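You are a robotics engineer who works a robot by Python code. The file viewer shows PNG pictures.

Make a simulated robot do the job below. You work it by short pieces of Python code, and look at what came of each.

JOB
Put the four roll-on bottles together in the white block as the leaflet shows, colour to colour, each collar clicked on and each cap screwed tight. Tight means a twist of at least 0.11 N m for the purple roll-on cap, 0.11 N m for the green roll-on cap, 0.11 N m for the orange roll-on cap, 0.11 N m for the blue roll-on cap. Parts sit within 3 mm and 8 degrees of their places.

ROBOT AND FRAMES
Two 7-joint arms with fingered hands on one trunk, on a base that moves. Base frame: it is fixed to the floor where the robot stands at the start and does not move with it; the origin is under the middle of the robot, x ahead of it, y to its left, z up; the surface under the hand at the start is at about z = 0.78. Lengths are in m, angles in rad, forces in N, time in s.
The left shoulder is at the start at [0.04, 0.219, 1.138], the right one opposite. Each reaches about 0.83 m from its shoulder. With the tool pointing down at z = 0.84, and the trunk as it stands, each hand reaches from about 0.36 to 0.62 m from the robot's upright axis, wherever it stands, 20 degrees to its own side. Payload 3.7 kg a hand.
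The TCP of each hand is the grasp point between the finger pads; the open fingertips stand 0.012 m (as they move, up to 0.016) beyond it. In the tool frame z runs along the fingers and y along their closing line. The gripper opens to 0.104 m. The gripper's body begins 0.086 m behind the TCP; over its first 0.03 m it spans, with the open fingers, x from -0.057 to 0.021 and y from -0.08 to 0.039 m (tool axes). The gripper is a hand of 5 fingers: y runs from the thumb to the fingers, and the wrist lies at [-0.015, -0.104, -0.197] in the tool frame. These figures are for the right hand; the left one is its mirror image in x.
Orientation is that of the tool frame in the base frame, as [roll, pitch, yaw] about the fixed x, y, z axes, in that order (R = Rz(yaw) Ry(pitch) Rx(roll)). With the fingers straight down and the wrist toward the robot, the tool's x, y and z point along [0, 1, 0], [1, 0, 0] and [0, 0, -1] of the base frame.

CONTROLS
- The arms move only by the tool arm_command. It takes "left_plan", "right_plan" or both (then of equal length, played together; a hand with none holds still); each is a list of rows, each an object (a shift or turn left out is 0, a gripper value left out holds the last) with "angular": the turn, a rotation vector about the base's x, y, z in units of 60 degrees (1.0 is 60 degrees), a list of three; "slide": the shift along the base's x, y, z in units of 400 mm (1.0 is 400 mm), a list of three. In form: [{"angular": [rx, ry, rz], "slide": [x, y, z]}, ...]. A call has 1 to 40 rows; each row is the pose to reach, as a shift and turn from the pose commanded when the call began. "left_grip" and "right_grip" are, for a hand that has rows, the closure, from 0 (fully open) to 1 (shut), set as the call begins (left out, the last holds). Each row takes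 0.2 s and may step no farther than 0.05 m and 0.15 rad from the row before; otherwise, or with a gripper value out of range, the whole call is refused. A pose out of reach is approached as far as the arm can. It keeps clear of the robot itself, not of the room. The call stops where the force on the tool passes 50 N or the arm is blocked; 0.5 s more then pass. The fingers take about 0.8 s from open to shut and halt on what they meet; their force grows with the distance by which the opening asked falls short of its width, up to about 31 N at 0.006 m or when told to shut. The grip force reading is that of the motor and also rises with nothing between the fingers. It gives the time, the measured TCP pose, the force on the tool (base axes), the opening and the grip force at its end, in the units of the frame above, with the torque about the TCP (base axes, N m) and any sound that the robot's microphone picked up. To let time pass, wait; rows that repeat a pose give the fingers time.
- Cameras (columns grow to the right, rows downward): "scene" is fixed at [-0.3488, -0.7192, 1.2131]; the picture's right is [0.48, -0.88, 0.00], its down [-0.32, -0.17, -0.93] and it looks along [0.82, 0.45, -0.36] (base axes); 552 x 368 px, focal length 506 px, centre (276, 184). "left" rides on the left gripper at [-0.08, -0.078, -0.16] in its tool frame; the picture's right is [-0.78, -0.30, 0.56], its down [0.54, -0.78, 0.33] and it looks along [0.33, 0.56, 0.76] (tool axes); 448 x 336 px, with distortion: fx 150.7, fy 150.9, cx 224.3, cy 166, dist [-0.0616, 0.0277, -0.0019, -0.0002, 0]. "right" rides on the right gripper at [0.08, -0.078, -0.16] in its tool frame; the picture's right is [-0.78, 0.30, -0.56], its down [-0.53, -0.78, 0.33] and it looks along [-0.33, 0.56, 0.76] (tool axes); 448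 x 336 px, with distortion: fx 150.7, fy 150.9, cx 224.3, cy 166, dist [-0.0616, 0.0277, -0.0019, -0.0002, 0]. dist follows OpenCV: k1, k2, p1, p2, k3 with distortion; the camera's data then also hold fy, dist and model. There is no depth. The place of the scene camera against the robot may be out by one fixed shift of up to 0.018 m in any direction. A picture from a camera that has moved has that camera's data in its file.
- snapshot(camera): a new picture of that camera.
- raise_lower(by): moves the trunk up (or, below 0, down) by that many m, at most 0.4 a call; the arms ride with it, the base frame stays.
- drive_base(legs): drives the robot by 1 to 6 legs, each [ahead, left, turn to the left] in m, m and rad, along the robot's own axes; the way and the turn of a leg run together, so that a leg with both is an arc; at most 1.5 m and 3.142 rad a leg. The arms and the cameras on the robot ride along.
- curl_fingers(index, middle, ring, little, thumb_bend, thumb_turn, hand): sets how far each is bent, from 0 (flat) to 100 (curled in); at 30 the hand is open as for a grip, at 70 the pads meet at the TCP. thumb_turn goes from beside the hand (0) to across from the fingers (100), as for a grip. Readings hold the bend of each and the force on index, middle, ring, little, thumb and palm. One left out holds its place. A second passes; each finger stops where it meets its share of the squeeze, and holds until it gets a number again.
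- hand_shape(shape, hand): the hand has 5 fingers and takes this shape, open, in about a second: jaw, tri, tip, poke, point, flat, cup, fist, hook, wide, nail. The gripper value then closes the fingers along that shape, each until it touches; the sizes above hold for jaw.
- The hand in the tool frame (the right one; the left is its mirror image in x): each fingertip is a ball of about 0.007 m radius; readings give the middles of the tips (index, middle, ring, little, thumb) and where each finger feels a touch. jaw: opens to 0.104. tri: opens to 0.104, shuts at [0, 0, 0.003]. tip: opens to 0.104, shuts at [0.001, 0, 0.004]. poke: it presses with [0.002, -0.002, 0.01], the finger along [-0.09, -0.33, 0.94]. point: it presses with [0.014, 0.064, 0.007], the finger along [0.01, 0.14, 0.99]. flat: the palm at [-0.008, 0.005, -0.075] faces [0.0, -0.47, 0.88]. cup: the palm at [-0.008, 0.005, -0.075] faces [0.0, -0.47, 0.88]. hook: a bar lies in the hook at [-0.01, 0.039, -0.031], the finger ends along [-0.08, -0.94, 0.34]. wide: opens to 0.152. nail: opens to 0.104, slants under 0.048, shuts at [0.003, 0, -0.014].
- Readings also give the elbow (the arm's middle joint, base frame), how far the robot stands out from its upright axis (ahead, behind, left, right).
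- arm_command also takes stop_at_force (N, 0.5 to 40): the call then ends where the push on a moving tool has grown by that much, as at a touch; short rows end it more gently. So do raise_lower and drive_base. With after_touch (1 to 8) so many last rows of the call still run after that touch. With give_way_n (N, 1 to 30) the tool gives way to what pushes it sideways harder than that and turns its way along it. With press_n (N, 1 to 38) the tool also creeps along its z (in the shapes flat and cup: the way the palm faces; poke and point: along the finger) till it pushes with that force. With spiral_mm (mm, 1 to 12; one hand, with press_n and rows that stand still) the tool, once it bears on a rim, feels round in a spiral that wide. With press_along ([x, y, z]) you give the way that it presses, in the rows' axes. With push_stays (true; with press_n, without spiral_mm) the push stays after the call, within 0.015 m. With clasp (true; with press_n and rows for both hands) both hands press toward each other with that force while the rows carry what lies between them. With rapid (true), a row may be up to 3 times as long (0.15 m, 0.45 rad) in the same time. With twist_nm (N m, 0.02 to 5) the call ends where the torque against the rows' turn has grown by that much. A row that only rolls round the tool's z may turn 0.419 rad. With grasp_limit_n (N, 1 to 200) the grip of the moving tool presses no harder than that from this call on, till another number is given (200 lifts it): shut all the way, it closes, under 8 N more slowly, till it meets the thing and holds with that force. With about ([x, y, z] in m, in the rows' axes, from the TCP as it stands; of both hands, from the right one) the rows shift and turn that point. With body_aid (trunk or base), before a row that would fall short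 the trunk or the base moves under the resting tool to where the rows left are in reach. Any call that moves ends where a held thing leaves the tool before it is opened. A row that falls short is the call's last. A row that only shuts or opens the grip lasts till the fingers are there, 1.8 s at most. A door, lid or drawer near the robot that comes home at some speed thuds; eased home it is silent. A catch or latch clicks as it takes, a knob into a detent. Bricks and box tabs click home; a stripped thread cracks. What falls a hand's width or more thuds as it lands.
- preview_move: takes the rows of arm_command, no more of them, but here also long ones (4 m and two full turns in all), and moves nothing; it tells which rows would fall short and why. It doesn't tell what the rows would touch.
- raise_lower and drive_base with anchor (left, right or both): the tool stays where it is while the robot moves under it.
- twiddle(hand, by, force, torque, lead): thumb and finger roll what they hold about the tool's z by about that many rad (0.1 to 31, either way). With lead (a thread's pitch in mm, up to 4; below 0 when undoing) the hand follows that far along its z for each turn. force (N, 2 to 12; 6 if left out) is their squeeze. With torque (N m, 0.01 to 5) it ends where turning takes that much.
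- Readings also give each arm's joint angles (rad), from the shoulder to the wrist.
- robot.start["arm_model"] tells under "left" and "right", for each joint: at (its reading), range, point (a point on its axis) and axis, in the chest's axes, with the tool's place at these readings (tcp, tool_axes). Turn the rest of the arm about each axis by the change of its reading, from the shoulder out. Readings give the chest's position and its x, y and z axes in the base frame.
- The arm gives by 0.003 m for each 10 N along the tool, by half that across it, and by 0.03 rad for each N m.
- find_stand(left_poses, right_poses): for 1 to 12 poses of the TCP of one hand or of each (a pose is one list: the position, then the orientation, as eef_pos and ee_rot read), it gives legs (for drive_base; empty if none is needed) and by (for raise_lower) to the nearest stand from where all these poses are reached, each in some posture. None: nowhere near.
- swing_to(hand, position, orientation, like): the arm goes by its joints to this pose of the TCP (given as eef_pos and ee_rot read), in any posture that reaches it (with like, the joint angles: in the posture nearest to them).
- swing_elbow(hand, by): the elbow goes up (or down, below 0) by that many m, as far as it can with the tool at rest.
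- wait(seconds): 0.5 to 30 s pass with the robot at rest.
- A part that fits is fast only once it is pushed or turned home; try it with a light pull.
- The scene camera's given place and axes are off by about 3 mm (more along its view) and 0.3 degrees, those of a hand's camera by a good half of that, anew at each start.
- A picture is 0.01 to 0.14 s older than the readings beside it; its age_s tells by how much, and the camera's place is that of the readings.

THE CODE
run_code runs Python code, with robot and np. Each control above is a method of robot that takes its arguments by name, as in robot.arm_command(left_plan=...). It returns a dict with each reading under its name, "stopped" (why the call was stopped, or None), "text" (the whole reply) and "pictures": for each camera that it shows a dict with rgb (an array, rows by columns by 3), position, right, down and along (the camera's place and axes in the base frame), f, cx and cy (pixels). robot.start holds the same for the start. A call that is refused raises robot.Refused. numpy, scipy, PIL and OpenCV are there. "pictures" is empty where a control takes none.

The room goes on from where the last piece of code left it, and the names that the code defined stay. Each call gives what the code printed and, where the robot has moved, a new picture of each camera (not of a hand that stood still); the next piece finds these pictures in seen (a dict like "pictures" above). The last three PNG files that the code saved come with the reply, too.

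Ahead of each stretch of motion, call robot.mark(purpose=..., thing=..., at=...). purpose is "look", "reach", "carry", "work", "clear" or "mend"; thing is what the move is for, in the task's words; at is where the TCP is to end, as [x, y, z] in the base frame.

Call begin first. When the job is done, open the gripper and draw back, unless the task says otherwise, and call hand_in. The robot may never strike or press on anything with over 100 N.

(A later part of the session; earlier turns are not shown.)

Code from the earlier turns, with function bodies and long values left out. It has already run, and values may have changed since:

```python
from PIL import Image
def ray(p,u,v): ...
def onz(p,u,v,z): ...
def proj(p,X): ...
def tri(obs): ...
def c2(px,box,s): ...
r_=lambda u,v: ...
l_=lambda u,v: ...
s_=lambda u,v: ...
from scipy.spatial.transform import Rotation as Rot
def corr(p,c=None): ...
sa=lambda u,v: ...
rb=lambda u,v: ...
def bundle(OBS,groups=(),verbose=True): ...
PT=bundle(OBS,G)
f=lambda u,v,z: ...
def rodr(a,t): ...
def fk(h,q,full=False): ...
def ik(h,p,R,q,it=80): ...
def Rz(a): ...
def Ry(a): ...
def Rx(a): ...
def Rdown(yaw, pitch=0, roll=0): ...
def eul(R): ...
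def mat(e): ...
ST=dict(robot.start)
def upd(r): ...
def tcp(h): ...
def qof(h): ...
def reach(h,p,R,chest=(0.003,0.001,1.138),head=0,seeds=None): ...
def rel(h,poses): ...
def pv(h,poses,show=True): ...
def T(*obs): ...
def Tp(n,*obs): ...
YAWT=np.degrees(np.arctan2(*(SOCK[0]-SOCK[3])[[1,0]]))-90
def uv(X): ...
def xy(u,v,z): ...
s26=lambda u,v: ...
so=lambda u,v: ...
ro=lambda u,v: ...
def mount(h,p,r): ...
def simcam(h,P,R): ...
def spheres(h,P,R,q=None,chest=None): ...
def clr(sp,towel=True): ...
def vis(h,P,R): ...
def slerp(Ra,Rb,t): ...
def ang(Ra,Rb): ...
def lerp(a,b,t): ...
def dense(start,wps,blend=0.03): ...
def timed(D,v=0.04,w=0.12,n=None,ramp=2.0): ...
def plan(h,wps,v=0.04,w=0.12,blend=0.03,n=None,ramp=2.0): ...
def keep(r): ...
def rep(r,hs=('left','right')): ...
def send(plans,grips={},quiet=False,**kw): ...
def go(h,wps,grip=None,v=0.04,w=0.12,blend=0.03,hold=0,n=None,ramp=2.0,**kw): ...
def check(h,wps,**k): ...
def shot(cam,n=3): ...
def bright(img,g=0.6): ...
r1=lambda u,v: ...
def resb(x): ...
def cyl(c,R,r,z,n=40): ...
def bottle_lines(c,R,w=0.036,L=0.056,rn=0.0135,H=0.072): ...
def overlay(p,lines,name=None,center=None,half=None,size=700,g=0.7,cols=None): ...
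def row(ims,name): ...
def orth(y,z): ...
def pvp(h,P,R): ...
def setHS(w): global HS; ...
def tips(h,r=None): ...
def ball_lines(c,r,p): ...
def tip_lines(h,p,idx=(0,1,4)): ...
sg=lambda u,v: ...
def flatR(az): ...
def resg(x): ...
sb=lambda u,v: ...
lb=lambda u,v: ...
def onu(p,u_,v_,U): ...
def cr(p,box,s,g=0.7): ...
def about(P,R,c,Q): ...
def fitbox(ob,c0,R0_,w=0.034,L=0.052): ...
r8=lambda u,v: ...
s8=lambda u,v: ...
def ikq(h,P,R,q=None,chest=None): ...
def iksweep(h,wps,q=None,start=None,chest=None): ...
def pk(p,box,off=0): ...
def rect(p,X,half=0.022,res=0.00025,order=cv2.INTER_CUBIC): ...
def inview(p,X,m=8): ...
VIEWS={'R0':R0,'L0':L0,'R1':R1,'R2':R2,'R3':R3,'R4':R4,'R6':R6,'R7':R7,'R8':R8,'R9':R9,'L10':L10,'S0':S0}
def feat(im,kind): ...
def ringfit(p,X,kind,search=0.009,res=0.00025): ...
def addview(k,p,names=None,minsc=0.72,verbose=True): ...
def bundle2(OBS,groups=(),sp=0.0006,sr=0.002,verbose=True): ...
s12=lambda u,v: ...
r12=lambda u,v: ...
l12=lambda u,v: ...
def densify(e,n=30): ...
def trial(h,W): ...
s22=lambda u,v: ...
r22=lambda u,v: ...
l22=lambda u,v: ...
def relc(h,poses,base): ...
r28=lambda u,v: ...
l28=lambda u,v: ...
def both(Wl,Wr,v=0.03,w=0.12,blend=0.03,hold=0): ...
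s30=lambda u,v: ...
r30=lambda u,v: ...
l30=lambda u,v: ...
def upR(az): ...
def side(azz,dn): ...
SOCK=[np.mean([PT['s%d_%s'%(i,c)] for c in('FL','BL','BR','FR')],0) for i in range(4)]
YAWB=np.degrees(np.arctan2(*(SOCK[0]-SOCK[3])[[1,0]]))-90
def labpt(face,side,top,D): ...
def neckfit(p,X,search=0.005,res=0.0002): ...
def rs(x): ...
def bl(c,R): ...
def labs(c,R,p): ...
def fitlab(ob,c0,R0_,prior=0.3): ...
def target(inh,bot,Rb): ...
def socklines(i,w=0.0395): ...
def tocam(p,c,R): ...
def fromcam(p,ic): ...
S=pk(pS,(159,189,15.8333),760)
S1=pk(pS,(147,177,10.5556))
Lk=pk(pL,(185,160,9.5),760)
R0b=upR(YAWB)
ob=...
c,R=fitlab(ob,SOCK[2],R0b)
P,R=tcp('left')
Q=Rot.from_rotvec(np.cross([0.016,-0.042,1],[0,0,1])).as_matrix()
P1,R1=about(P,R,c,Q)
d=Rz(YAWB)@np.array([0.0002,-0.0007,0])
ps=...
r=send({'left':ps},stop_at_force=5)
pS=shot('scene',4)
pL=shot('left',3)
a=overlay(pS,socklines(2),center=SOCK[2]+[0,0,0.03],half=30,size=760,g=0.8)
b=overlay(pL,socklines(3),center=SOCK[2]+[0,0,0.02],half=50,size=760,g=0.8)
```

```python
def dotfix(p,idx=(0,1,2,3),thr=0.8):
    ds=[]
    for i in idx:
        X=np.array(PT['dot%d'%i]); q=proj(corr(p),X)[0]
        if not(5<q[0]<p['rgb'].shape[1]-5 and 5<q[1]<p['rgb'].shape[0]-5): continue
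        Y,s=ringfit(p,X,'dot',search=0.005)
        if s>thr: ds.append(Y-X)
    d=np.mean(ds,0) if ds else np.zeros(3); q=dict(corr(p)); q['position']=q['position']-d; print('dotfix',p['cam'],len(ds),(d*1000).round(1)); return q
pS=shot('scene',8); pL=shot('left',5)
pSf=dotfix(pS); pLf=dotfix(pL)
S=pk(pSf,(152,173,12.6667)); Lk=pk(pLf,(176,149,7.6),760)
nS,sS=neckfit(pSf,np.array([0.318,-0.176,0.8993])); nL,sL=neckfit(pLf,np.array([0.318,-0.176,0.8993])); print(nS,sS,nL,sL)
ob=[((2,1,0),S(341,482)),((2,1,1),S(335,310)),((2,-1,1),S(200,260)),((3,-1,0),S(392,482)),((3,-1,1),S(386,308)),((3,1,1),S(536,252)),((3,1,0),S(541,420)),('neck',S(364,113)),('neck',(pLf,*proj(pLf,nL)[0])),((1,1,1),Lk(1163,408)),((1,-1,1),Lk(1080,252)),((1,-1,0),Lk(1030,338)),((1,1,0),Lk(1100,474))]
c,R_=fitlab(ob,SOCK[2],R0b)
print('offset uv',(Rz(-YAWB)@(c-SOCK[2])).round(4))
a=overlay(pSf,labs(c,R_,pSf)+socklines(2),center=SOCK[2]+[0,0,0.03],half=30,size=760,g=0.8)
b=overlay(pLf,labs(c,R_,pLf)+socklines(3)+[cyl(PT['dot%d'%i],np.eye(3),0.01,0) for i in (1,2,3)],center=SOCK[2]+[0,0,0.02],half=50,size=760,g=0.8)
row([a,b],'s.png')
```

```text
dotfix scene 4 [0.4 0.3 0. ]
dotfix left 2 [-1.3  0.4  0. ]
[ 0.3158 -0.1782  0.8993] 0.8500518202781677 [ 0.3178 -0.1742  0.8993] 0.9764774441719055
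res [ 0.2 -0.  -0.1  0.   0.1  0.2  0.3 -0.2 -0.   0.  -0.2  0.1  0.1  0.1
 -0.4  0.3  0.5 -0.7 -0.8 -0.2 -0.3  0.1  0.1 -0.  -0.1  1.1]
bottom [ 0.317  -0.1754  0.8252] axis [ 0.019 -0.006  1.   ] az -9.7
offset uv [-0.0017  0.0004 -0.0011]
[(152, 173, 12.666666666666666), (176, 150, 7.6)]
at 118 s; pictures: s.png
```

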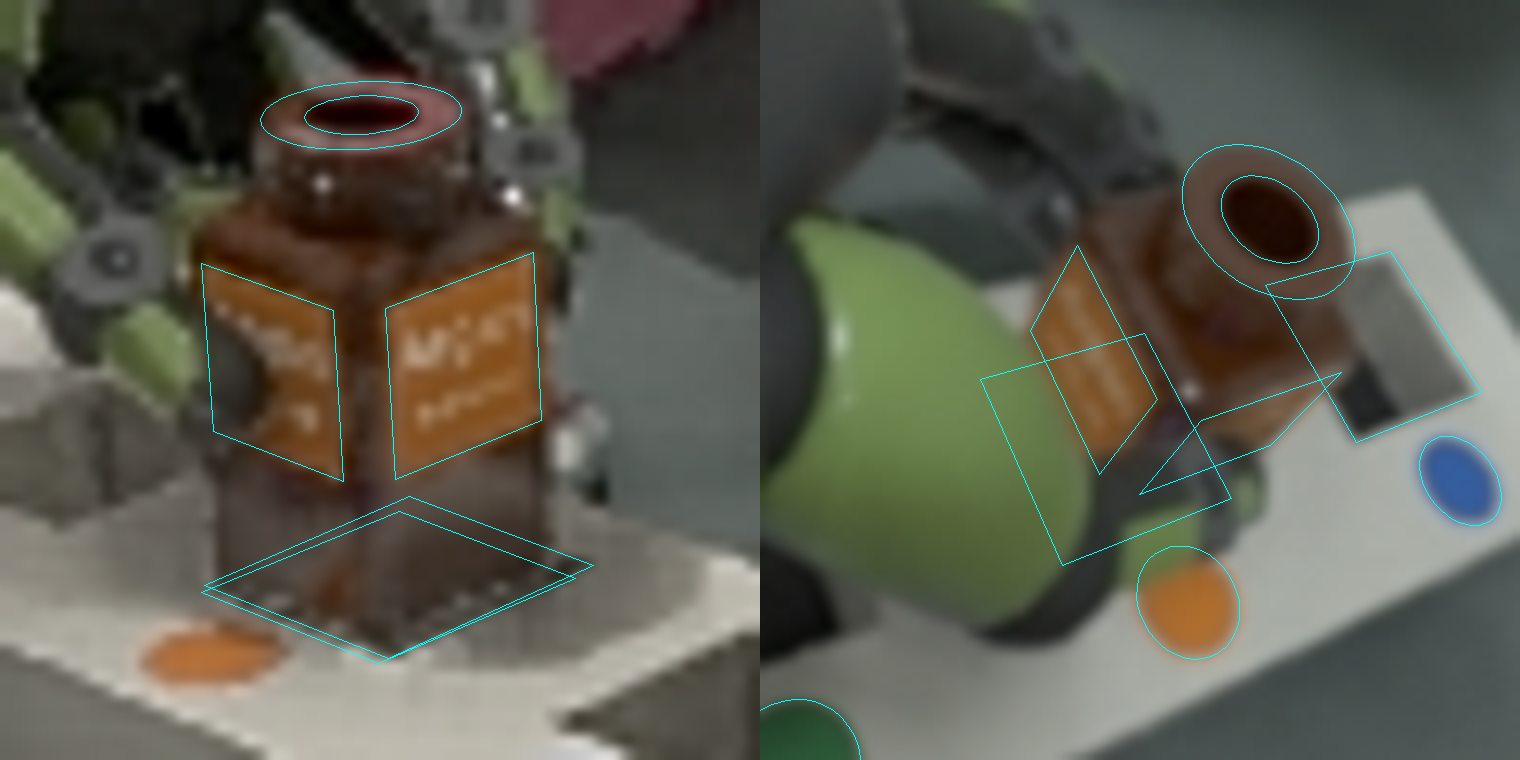

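```python
P,R=tcp('left')
d=Rz(YAWB)@np.array([0.0016,-0.0013,0])
robot.mark(purpose='carry',thing='orange roll-on bottle',at=(P+d+[0,0,-0.012]).tolist())
ps=[(P+[0,0,0.0015]+d*0.5,R),(P+d+[0,0,0.0015],R),(P+d+[0,0,-0.001],R),(P+d+[0,0,-0.004],R),(P+d+[0,0,-0.008],R),(P+d+[0,0,-0.012],R)]
r=send({'left':ps},stop_at_force=5)
pS=shot('scene',4); pL=shot('left',3)
a=overlay(pS,socklines(2),center=SOCK[2]+[0,0,0.03],half=30,size=760,g=0.8)
b=overlay(pL,socklines(3),center=SOCK[2]+[0,0,0.02],half=50,size=760,g=0.8)
row([a,b],'s.png')
```

```text
t 119.9 stopped: None
  left pos [0.3212, -0.1734, 0.8512] rot [-3.127, 0.995, 1.258] F [0.2, 0.6, -1.8] T [0.0, -0.01, -0.01] w 0.0257 gf 30.9 ff [15.6, 14.8, 0.0, 0.1, 30.5, 0.0] q [0.94, 0.38, -1.62, 2.01, 0.16, -0.65, 2.08]
  > left_touch: [[-0.0101, 0.0188, 0.0052], [0.008, 0.0155, 0.0042], -, -, [-0.0001, -0.0224, 0.0012]]
  > left joints allow a turn about the tool's z of: [3.142, -2.094]
[(152, 173, 12.666666666666666), (179, 145, 7.6)]
at 120 s; pictures: scene, left, s.png
```

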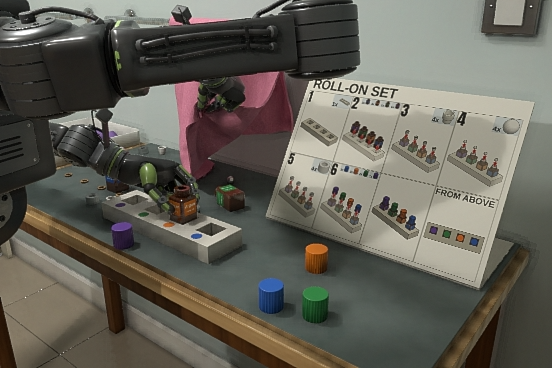

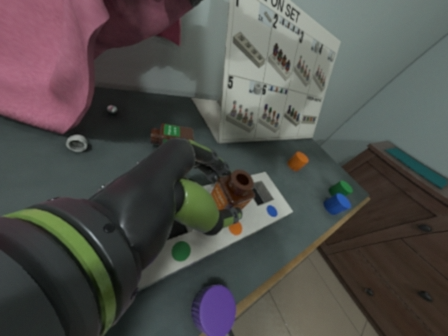

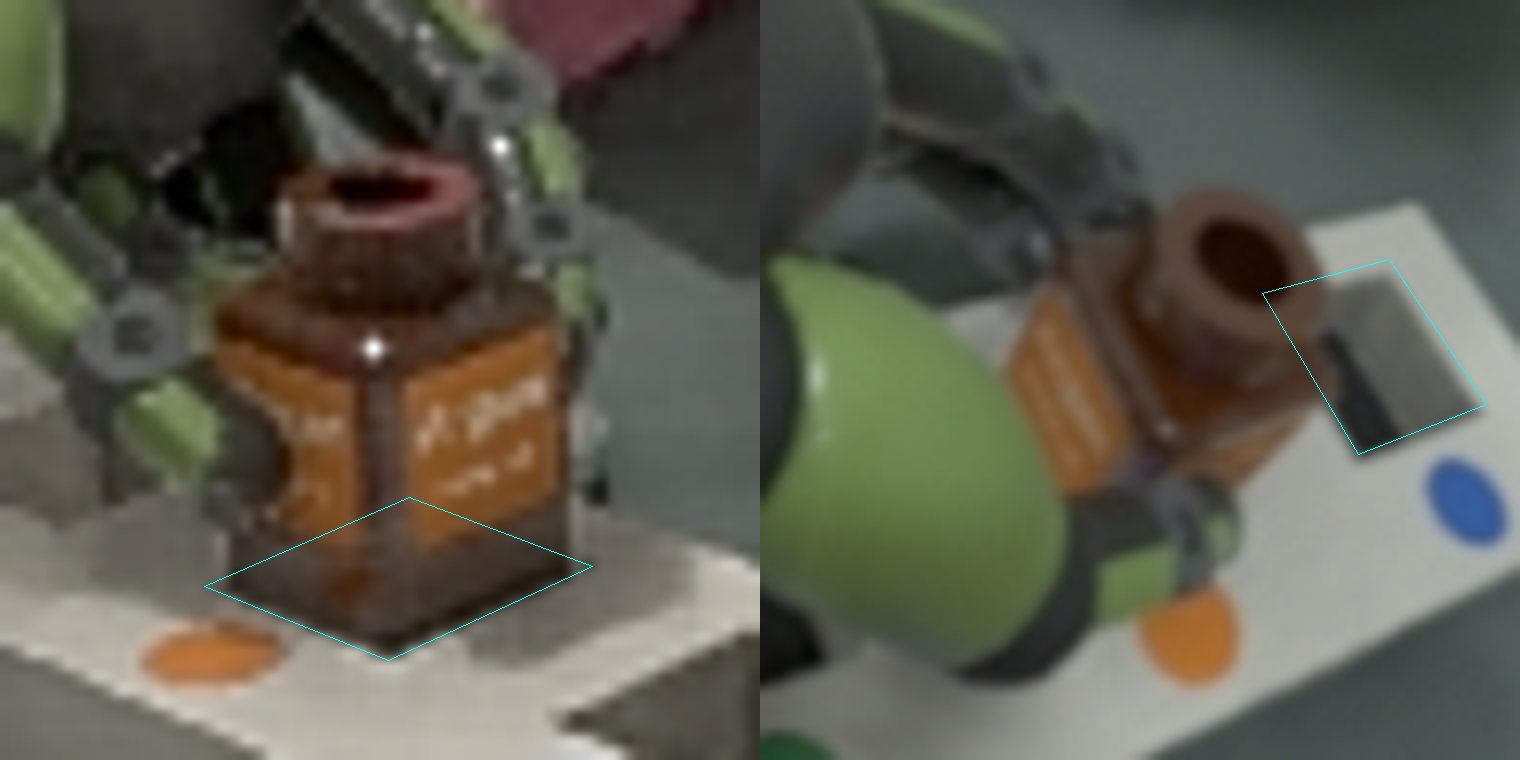

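```python
P,R=tcp('left')
robot.mark(purpose='carry',thing='orange roll-on bottle',at=(P+[0,0,-0.012]).tolist())
r=send({'left':[(P+[0,0,-z],R) for z in (0.003,0.006,0.009,0.012)]},stop_at_force=3)
print(ST['left_touch'])
```

```text
t 121.3 stopped: stopped in row 4 (left hand): the force on the tool changed by as much as was asked; the commanded pose now lies on the row's line, as far along as the tool got
  left pos [0.3209, -0.172, 0.8444] rot [-3.132, 0.993, 1.255] F [-0.4, -1.3, 0.1] T [0.09, -0.05, 0.0] w 0.0257 gf 31.1 ff [15.8, 14.8, 0.1, 1.4, 30.6, 0.0] q [0.92, 0.38, -1.62, 2.0, 0.15, -0.64, 2.07]
  > left_touch: [[-0.01, 0.018, 0.0057], [0.0081, 0.0166, 0.0034], -, [0.0485, 0.0104, -0.0417], [0.0003, -0.0223, 0.003]]
  > left joints allow a turn about the tool's z of: [3.142, -2.269]
  > stopped in row 4 (left hand): the force on the tool changed by as much as was asked; the commanded pose now lies on the row's line, as far along as the tool got
[[-0.01, 0.018, 0.0057], [0.0081, 0.0166, 0.0034], None, [0.0485, 0.0104, -0.0417], [0.0003, -0.0223, 0.003]]
at 121 s; pictures: scene, left
```

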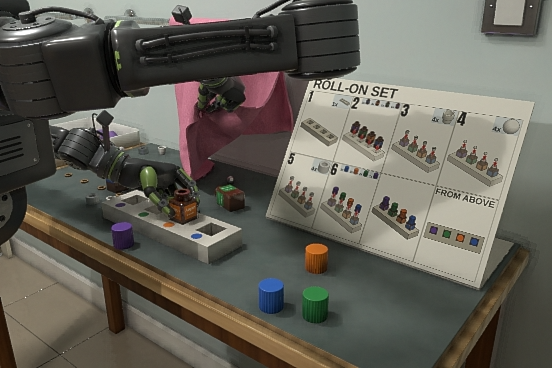

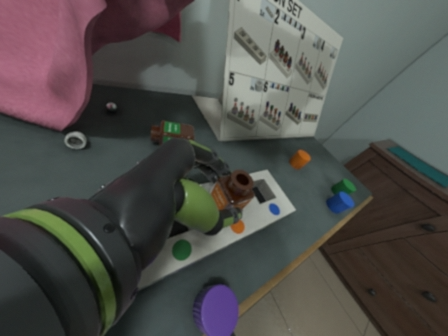

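```python
P,R=tcp('left')
Rg=Rdown(-24,0,-50)
Pend=np.array([0.345,-0.125,0.905])
robot.mark(purpose='clear',thing='orange roll-on bottle',at=Pend.tolist())
ps=[(P+[0,0,0.0005],R)]*4+timed(dense((P,R),[(P+Rz(YAWB)@[0,0.02,0.035],R),(Pend,Rg)]),v=0.025)
r=send({'left':ps},{'left':0.42})
pS=shot('scene',6); pL=shot('left',3)
X,s=neckfit(pS,SOCK[2]+[0,0,0.043]); X2,s2=neckfit(pL,SOCK[2]+[0,0,0.043]); print(X,s,X2,s2)
print(Tp('neck',(pS,*proj(corr(pS),X)[0]),(pL,*proj(corr(pL),X2)[0])))
a=overlay(pS,socklines(2)+labs(SOCK[2]-[0,0,0.03],R0b,pS),center=SOCK[2]+[0,0,0.02],half=30,size=760,g=0.8)
b=overlay(pL,socklines(2)+labs(SOCK[2]-[0,0,0.03],R0b,pL),center=SOCK[2]+[0,0,0.02],half=50,size=760,g=0.8)
row([a,b],'s.png')
```

```text
t 124.6 stopped: None
  left pos [0.3453, -0.1222, 0.9071] rot [3.136, 0.873, 1.142] F [-0.4, 0.5, -0.1] T [0.05, 0.0, 0.0] w 0.0606 gf 0.0 ff [0.0, 0.0, 0.0, 0.0, 0.0, 0.0] q [1.31, 0.52, -1.72, 2.12, 0.53, -0.58, 1.94]
  > left joints allow a turn about the tool's z of: [6.283, -2.793]
[ 0.32386415 -0.17090132  0.86934421] 0.22751757502555847 [ 0.32386415 -0.18030132  0.86934421] 0.39838242530822754
neck [ 0.3217 -0.1755  0.8726] uv [ 0.3469 -0.1181  0.8726] [0.0025 0.0025]
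[ 0.32166387 -0.17554292  0.87262853]
[(152, 178, 12.666666666666666), (201, 156, 7.6)]
at 125 s; pictures: scene, left, s.png
```

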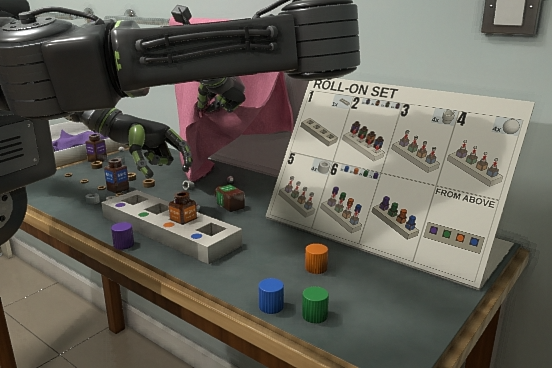

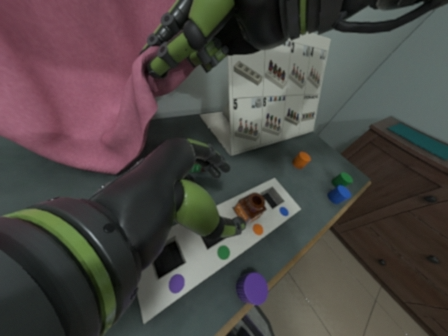

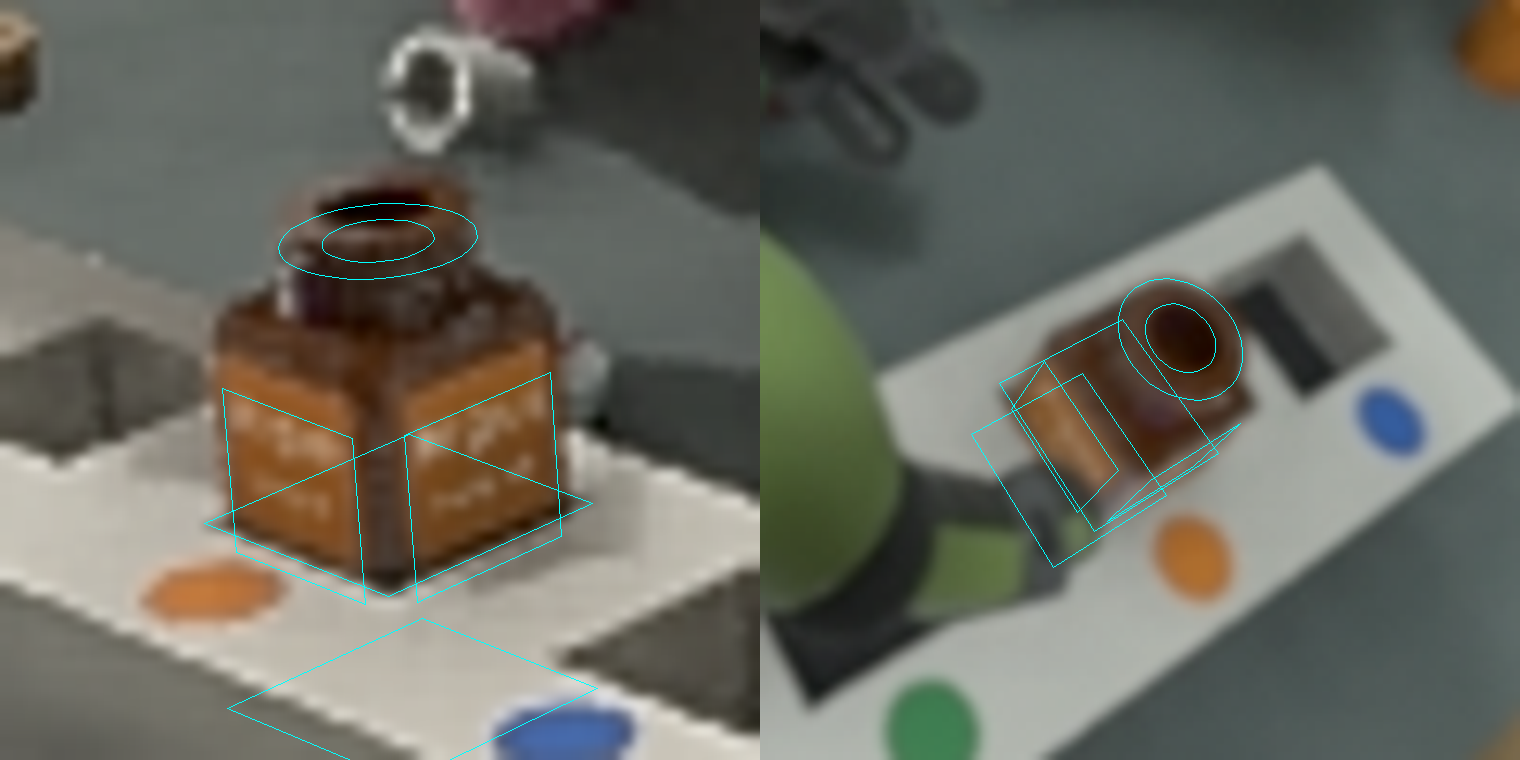

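```python
P,R=tcp('right'); print(uv(P))
Rs=Rdown(YAWT-15,30,0)
W=[(xy(0.565,-0.075,1.035),slerp(R,Rs,0.45)),(xy(0.63,-0.09,0.985),slerp(R,Rs,0.9)),(xy(0.64,-0.09,0.94),Rs)]
setHS(0.0); trial('right',W); trial('right',W+[(xy(0.65,-0.09,0.87),Rs)])
# clearance to rail and to the left arm
q=qof('right'); L=spheres('left',*tcp('left'),qof('left'))
for Pp,Rp in plan('right',W+[(xy(0.65,-0.09,0.87),Rs)],v=0.025):
    q,e=ikq('right',Pp,Rp,q); sp=spheres('right',Pp,Rp,q)
    dr=min(np.hypot(uv(c_)[0]-0.6455,c_[2]-1.143)-r_-0.008 for c_,r_ in sp); dl=min(np.linalg.norm(a[0]-b[0])-a[1]-b[1] for a in sp for b in L)
    print(uv(Pp).round(3),round(e,4),'rail',round(dr,3),'left',round(dl,3),clr(sp,False))
Image.fromarray(bright(pL['rgb'],0.8)).resize((1120,840),Image.BICUBIC).save('l.png')
cr(pS,(120,20,330,230),4.5,0.8).save('s.png')
```

```text
[ 0.50616774 -0.02726298  0.9986    ]
11 every row is in reach | q [ 1.77  0.54 -2.1   1.78 -2.67  1.44 -1.14] 0.0002 0.038 ('leaf', 7)
13 every row is in reach | q [ 1.63  0.48 -2.15  1.66 -2.78  1.38 -1.05] 0.0001 0.038 ('leaf', 7)
[ 0.51  -0.031  1.001] 0.0001 rail 0.114 left 0.074 (np.float64(0.09635259550547709), 'leaf', 9)
[ 0.522 -0.04   1.009] 0.0 rail 0.1 left 0.089 (np.float64(0.09241076065599374), 'leaf', 9)
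[ 0.538 -0.053  1.019] 0.0 rail 0.082 left 0.109 (np.float64(0.08624992284301677), 'leaf', 7)
[ 0.554 -0.066  1.026] 0.0 rail 0.067 left 0.125 (np.float64(0.07624759148988797), 'leaf', 7)
[ 0.571 -0.075  1.026] 0.0 rail 0.054 left 0.12 (np.float64(0.06543940598983695), 'leaf', 7)
[ 0.588 -0.08   1.017] 0.0 rail 0.045 left 0.11 (np.float64(0.05400490178233534), 'leaf', 7)
[ 0.606 -0.084  1.003] 0.0 rail 0.042 left 0.098 (np.float64(0.044262856253472864), 'leaf', 7)
[ 0.623 -0.088  0.987] 0.0 rail 0.047 left 0.089 (np.float64(0.038485054434951586), 'leaf', 7)
[ 0.634 -0.09   0.966] 0.0 rail 0.063 left 0.065 (np.float64(0.03900340009754828), 'leaf', 7)
[ 0.639 -0.09   0.942] 0.0 rail 0.086 left 0.041 (np.float64(0.04307485298791044), 'leaf', 9)
[ 0.643 -0.09   0.918] 0.0 rail 0.109 left 0.022 (np.float64(0.04256033625733965), 'leaf', 9)
[ 0.647 -0.09   0.894] 0.0 rail 0.129 left 0.009 (np.float64(0.04417225247395764), 'leaf', 9)
[ 0.649 -0.09   0.876] 0.0 rail 0.145 left 0.002 (np.float64(0.04683483872216189), 'wall', 4)
[ 0.65 -0.09  0.87] 0.0001 rail 0.15 left 0.001 (np.float64(0.04600112512505218), 'wall', 4)
at 125 s; pictures: scene, l.png, s.png
```

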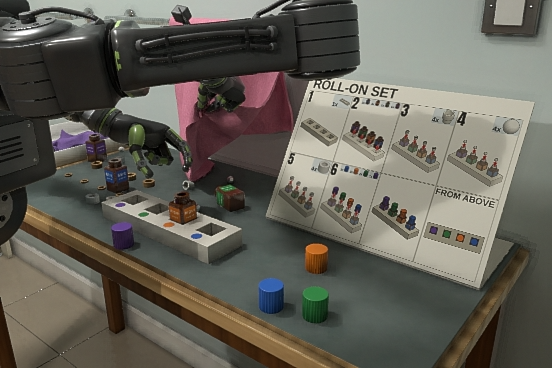

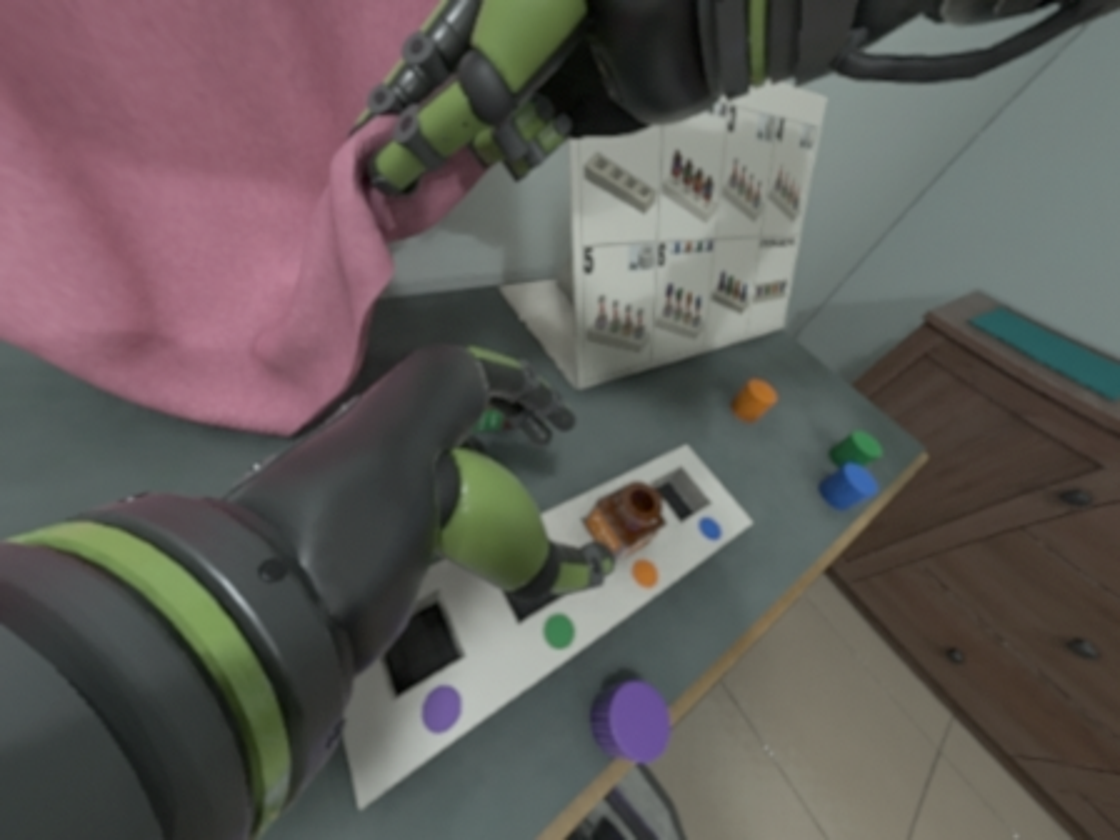

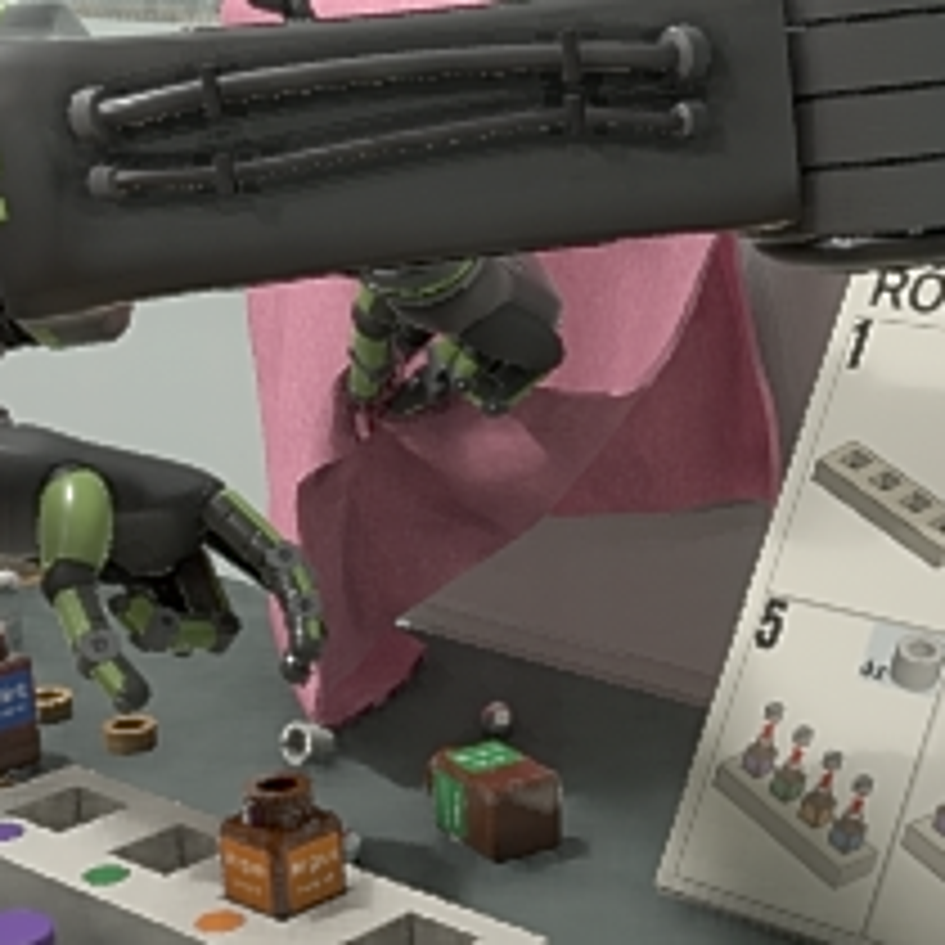

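```python
robot.mark(purpose='mend',thing='towel',at=xy(0.64,-0.09,0.94).tolist())
r=go('right',W,v=0.022)
pS=shot('scene',3); pL=shot('left',2); pR=shot('right',2)
Image.fromarray(bright(pL['rgb'],0.8)).resize((896,672),Image.BICUBIC).save('l.png')
Image.fromarray(bright(pR['rgb'],0.8)).resize((896,672),Image.BICUBIC).save('r.png')
cr(pS,(120,20,330,230),4.0,0.8).save('s.png')
```

```text
t 128.0 stopped: None
  right pos [0.6139, -0.1985, 0.942] rot [2.618, -0.005, 1.142] F [-0.1, 0.4, -0.2] T [0.02, -0.01, 0.02] w 0.0 gf 30.9 ff [0.0, 0.0, 0.0, 0.1, 0.0, 0.0] q [1.77, 0.56, -2.09, 1.81, -2.69, 1.44, -1.14]
  > right joints allow a turn about the tool's z of: [5.411, -1.222]
at 128 s; pictures: scene, right, l.png, r.png, s.png
```

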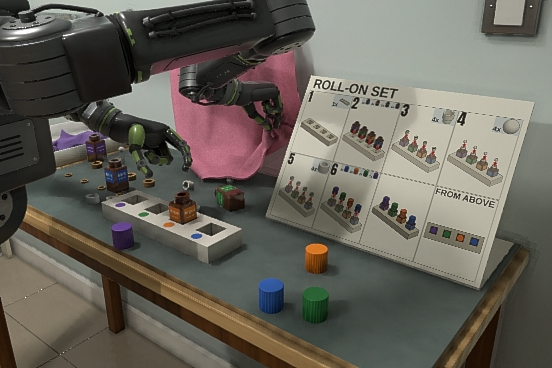

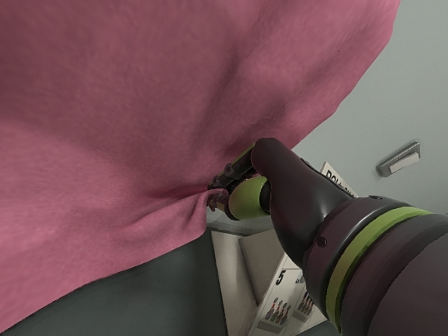

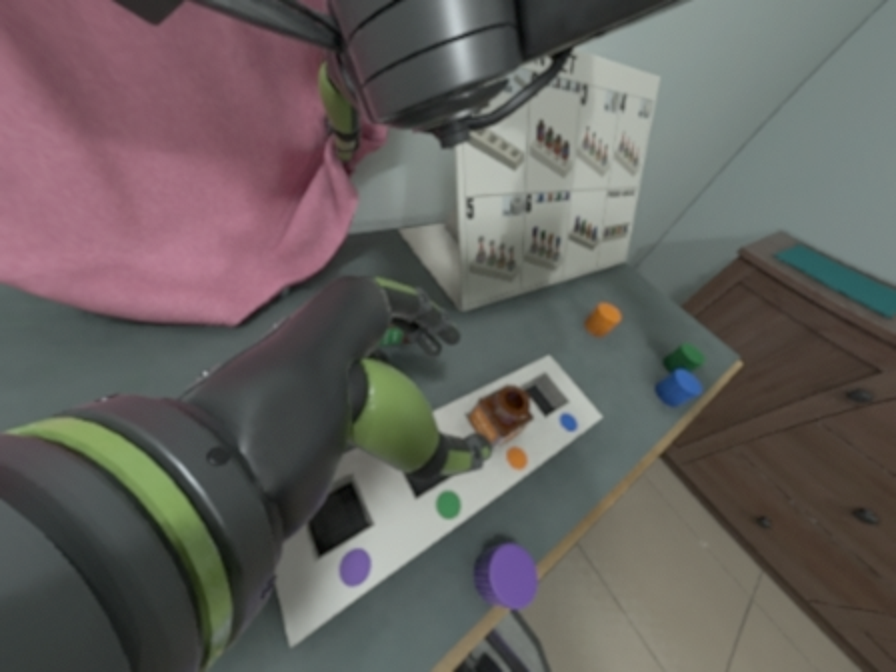

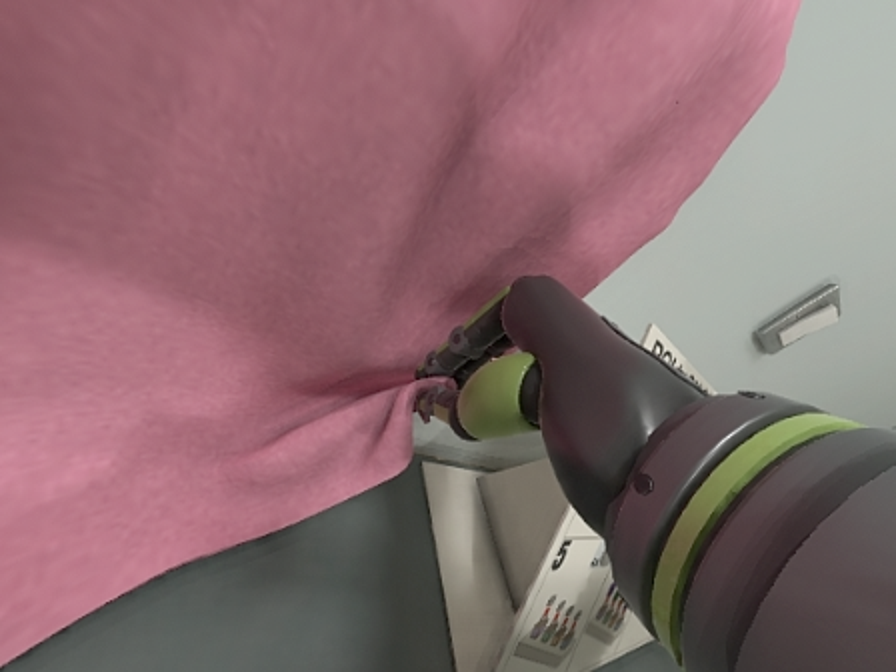

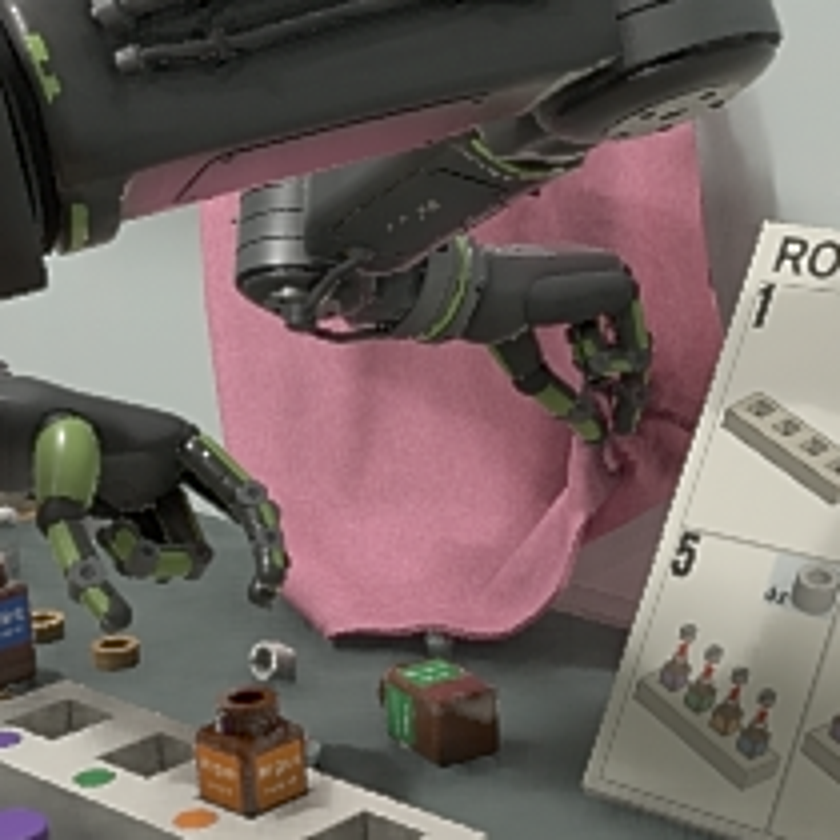

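```python
Tp('hem low',(pS,120+328/4-0.5,20+635/4-0.5),(pL,236/2-0.5,322/2-0.5))
Tp('hem mid',(pS,120+500/4-0.5,20+637/4-0.5),(pL,322/2-0.5,272/2-0.5))
a=overlay(pS,[ball_lines(PT['ballC'],0.0085,pS)],center=PT['ballC'],half=40,size=760,g=0.7)
b=overlay(pL,[ball_lines(PT['ballC'],0.0085,pL)],center=PT['ballC'],half=50,size=760,g=0.6)
row([a,b],'s.png')
print(list(VIEWS.keys()) if isinstance(VIEWS,dict) else len(VIEWS))
p0=robot.start['pictures']['scene']; cr(p0,(120,20,330,230),4.0,0.8).save('l.png')
```

```text
hem low [ 0.5558 -0.0418  0.8025] uv [0.5548 0.0536 0.8025] [0.0006 0.0006]
hem mid [ 0.5789 -0.1466  0.8116] uv [ 0.5954 -0.0457  0.8116] [0.0003 0.0003]
[(190, 139, 9.5), (90, 93, 7.6)]
['R0', 'L0', 'R1', 'R2', 'R3', 'R4', 'R6', 'R7', 'R8', 'R9', 'L10', 'S0', 'R21', 'R23', 'R30', 'R33', 'L12', 'L22', 'L31', 'R12', 'L34']
at 128 s; pictures: s.png, l.png
```

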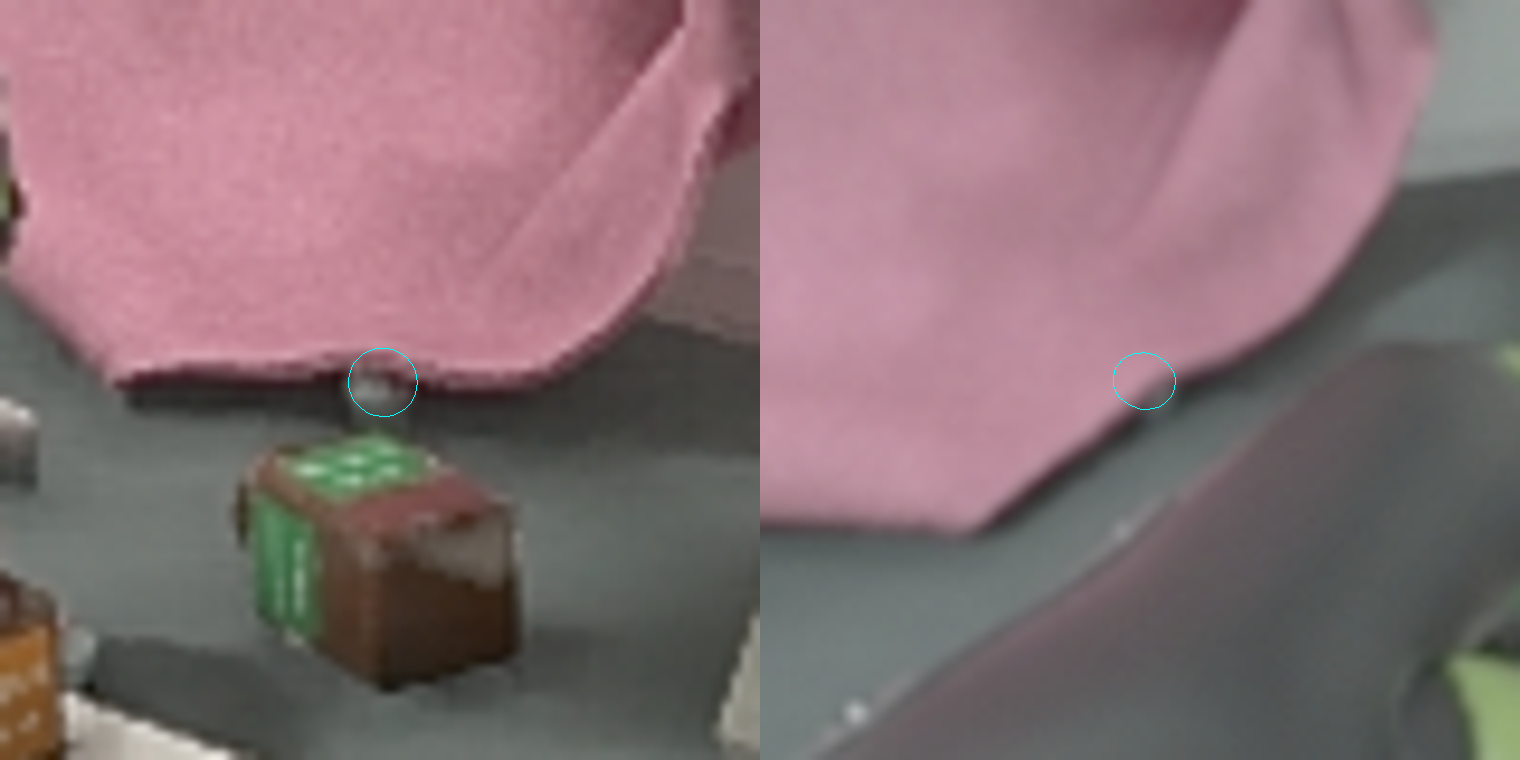

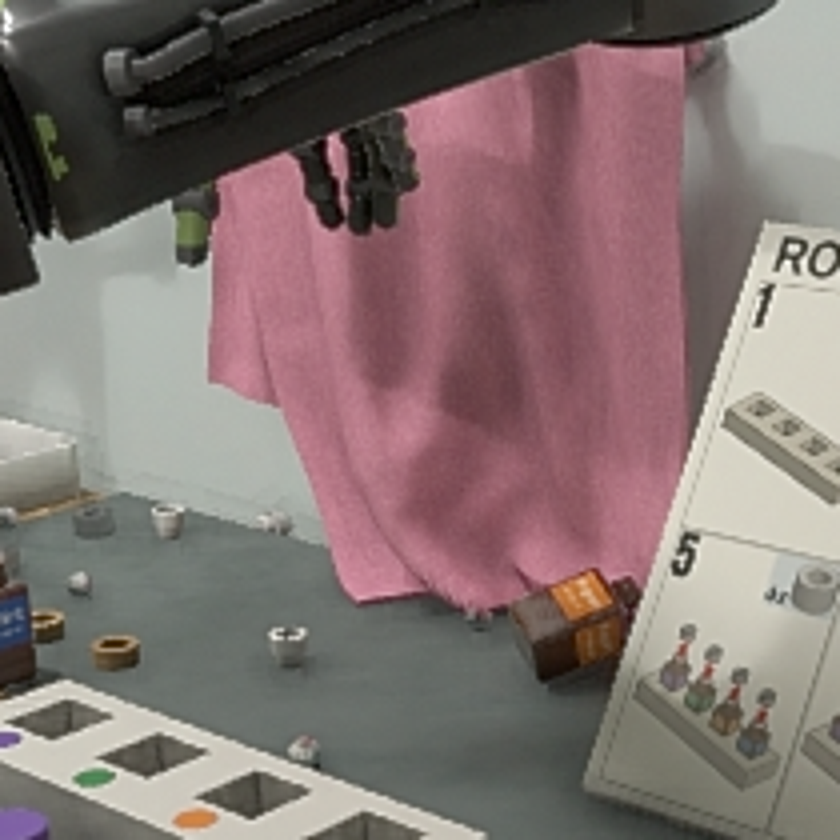

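```python
Rs2=Rdown(YAWT-15,40,0)
W=[(xy(0.645,-0.09,1.0),slerp(Rs,Rs2,0.6)),(xy(0.683,-0.095,1.02),Rs2)]
trial('right',W)
def sweep(h,W,v=0.025):
    o='left' if h=='right' else 'right'; q=qof(h); L=spheres(o,*tcp(o),qof(o))
    for Pp,Rp in plan(h,W,v=v):
        q,e=ikq(h,Pp,Rp,q); sp=spheres(h,Pp,Rp,q)
        dr=min(np.hypot(uv(c_)[0]-0.6455,c_[2]-1.143)-r_-0.008 for c_,r_ in sp); dl=min(np.linalg.norm(a[0]-b[0])-a[1]-b[1] for a in sp for b in L)
        cl=clr(sp,False); print(uv(Pp).round(3),round(e,4),'rail',round(dr,3),'other',round(dl,3),round(cl[0],3),cl[1:])
sweep('right',W)
```

```text
5 every row is in reach | q [ 1.86  0.53 -2.08  1.71 -2.74  1.42 -1.21] 0.0001 0.019 ('wall', 0)
[ 0.639 -0.091  0.948] 0.0 rail 0.08 other 0.042 0.042 ('leaf', 7)
[ 0.641 -0.091  0.967] 0.0 rail 0.064 other 0.051 0.042 ('leaf', 7)
[ 0.646 -0.09   0.991] 0.0 rail 0.042 other 0.063 0.042 ('leaf', 7)
[ 0.662 -0.092  1.009] 0.0 rail 0.022 other 0.075 0.04 ('wall', 0)
[ 0.678 -0.094  1.017] 0.0 rail 0.012 other 0.083 0.024 ('wall', 0)
[ 0.683 -0.095  1.02 ] 0.0001 rail 0.01 other 0.086 0.019 ('wall', 0)
at 128 s; pictures: scene
```

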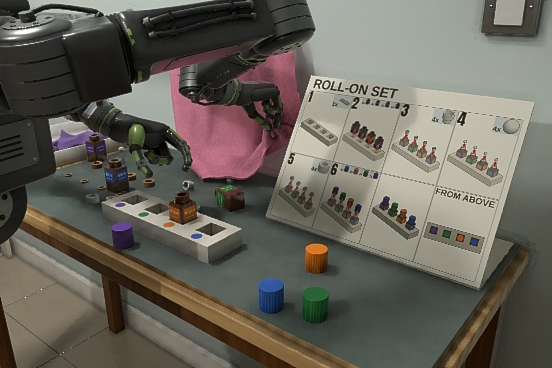

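```python
W=[(xy(0.645,-0.09,0.99),slerp(Rs,Rs2,0.6)),(xy(0.678,-0.095,1.008),Rs2)]
robot.mark(purpose='mend',thing='towel',at=W[-1][0].tolist())
r=go('right',W,v=0.018)
pS=shot('scene',3); pL=shot('left',2)
a=overlay(pS,[ball_lines(PT['ballC'],0.0085,pS)],center=PT['ballC']+np.array([0,0,0.04]),half=60,size=760,g=0.7)
b=overlay(pL,[ball_lines(PT['ballC'],0.0085,pL)],center=PT['ballC'],half=70,size=760,g=0.6)
row([a,b],'s.png')
```

```text
t 130.1 stopped: None
  right pos [0.6547, -0.2076, 1.0091] rot [2.446, 0.004, 1.135] F [0.4, -0.3, 0.6] T [0.02, 0.0, -0.03] w 0.0 gf 31.5 ff [0.0, 0.0, 0.0, 0.0, 0.0, 0.0] q [1.84, 0.53, -2.09, 1.72, -2.76, 1.44, -1.19]
  > right joints allow a turn about the tool's z of: [5.411, -1.222]
[(169, 103, 6.333333333333333), (70, 73, 5.428571428571429)]
at 131 s; pictures: scene, right, s.png
```

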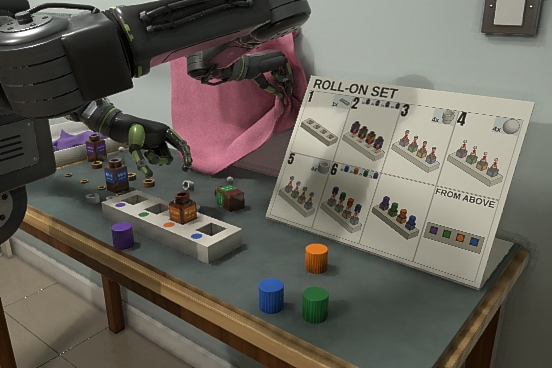

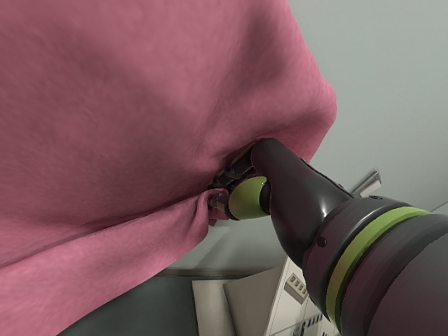

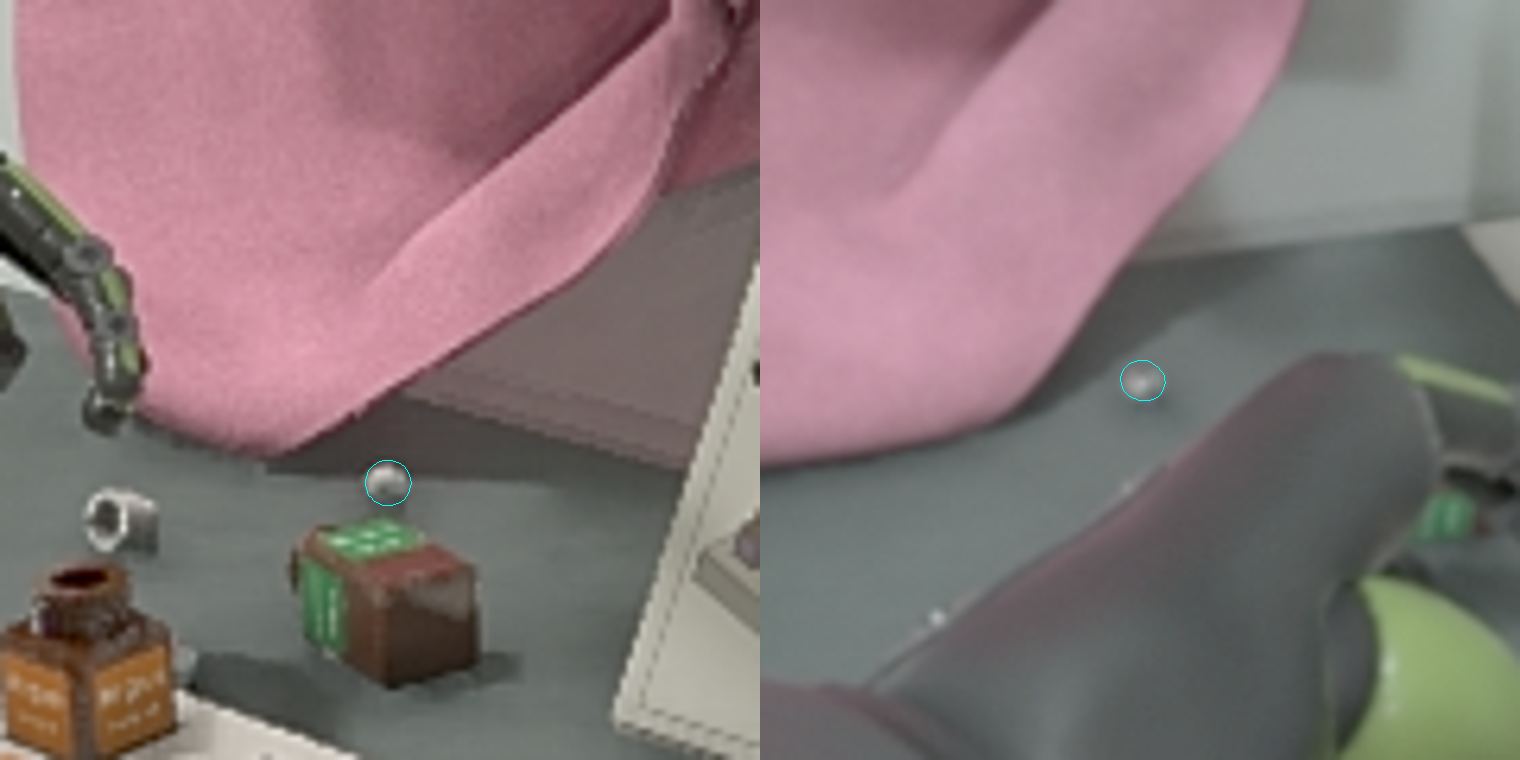

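```python
S=pk(pS,(169,103,6.3333)); Lk=pk(pL,(70,73,5.42857),760)
def epi(pa,ua,va,pb,poly):
    best=None
    for a,b in zip(poly[:-1],poly[1:]):
        for t in np.linspace(0,1,40):
            x=np.array(a)*(1-t)+np.array(b)*t; X,e=tri([(corr(pa),ua,va),(corr(pb),*x)])
            if best is None or e[0]<best[0]: best=(e[0],X)
    return uv(best[1]).round(3),round(best[0],4)
poly=[Lk(*q)[1:] for q in [(760,465),(900,448),(975,428),(1020,403),(1070,340),(1135,250),(1200,175),(1260,100),(1305,10)]]
for q in [(140,412),(210,442),(272,455),(360,412),(470,338),(580,275),(650,200)]:
    print(q,epi(pS,*S(*q)[1:],pL,poly))
```

```text
(140, 412) (array([0.585, 0.125, 0.805]), 0.0)
(210, 442) (array([0.585, 0.085, 0.802]), 0.0)
(272, 455) (array([0.591, 0.058, 0.8  ]), 0.0)
(360, 412) (array([0.605, 0.023, 0.821]), 0.0002)
(470, 338) (array([ 0.623, -0.017,  0.854]), 0.0001)
(580, 275) (array([ 0.641, -0.055,  0.881]), 0.0002)
(650, 200) (array([ 0.65 , -0.082,  0.912]), 0.0001)
at 131 s; pictures: none, as the robot has not moved
```

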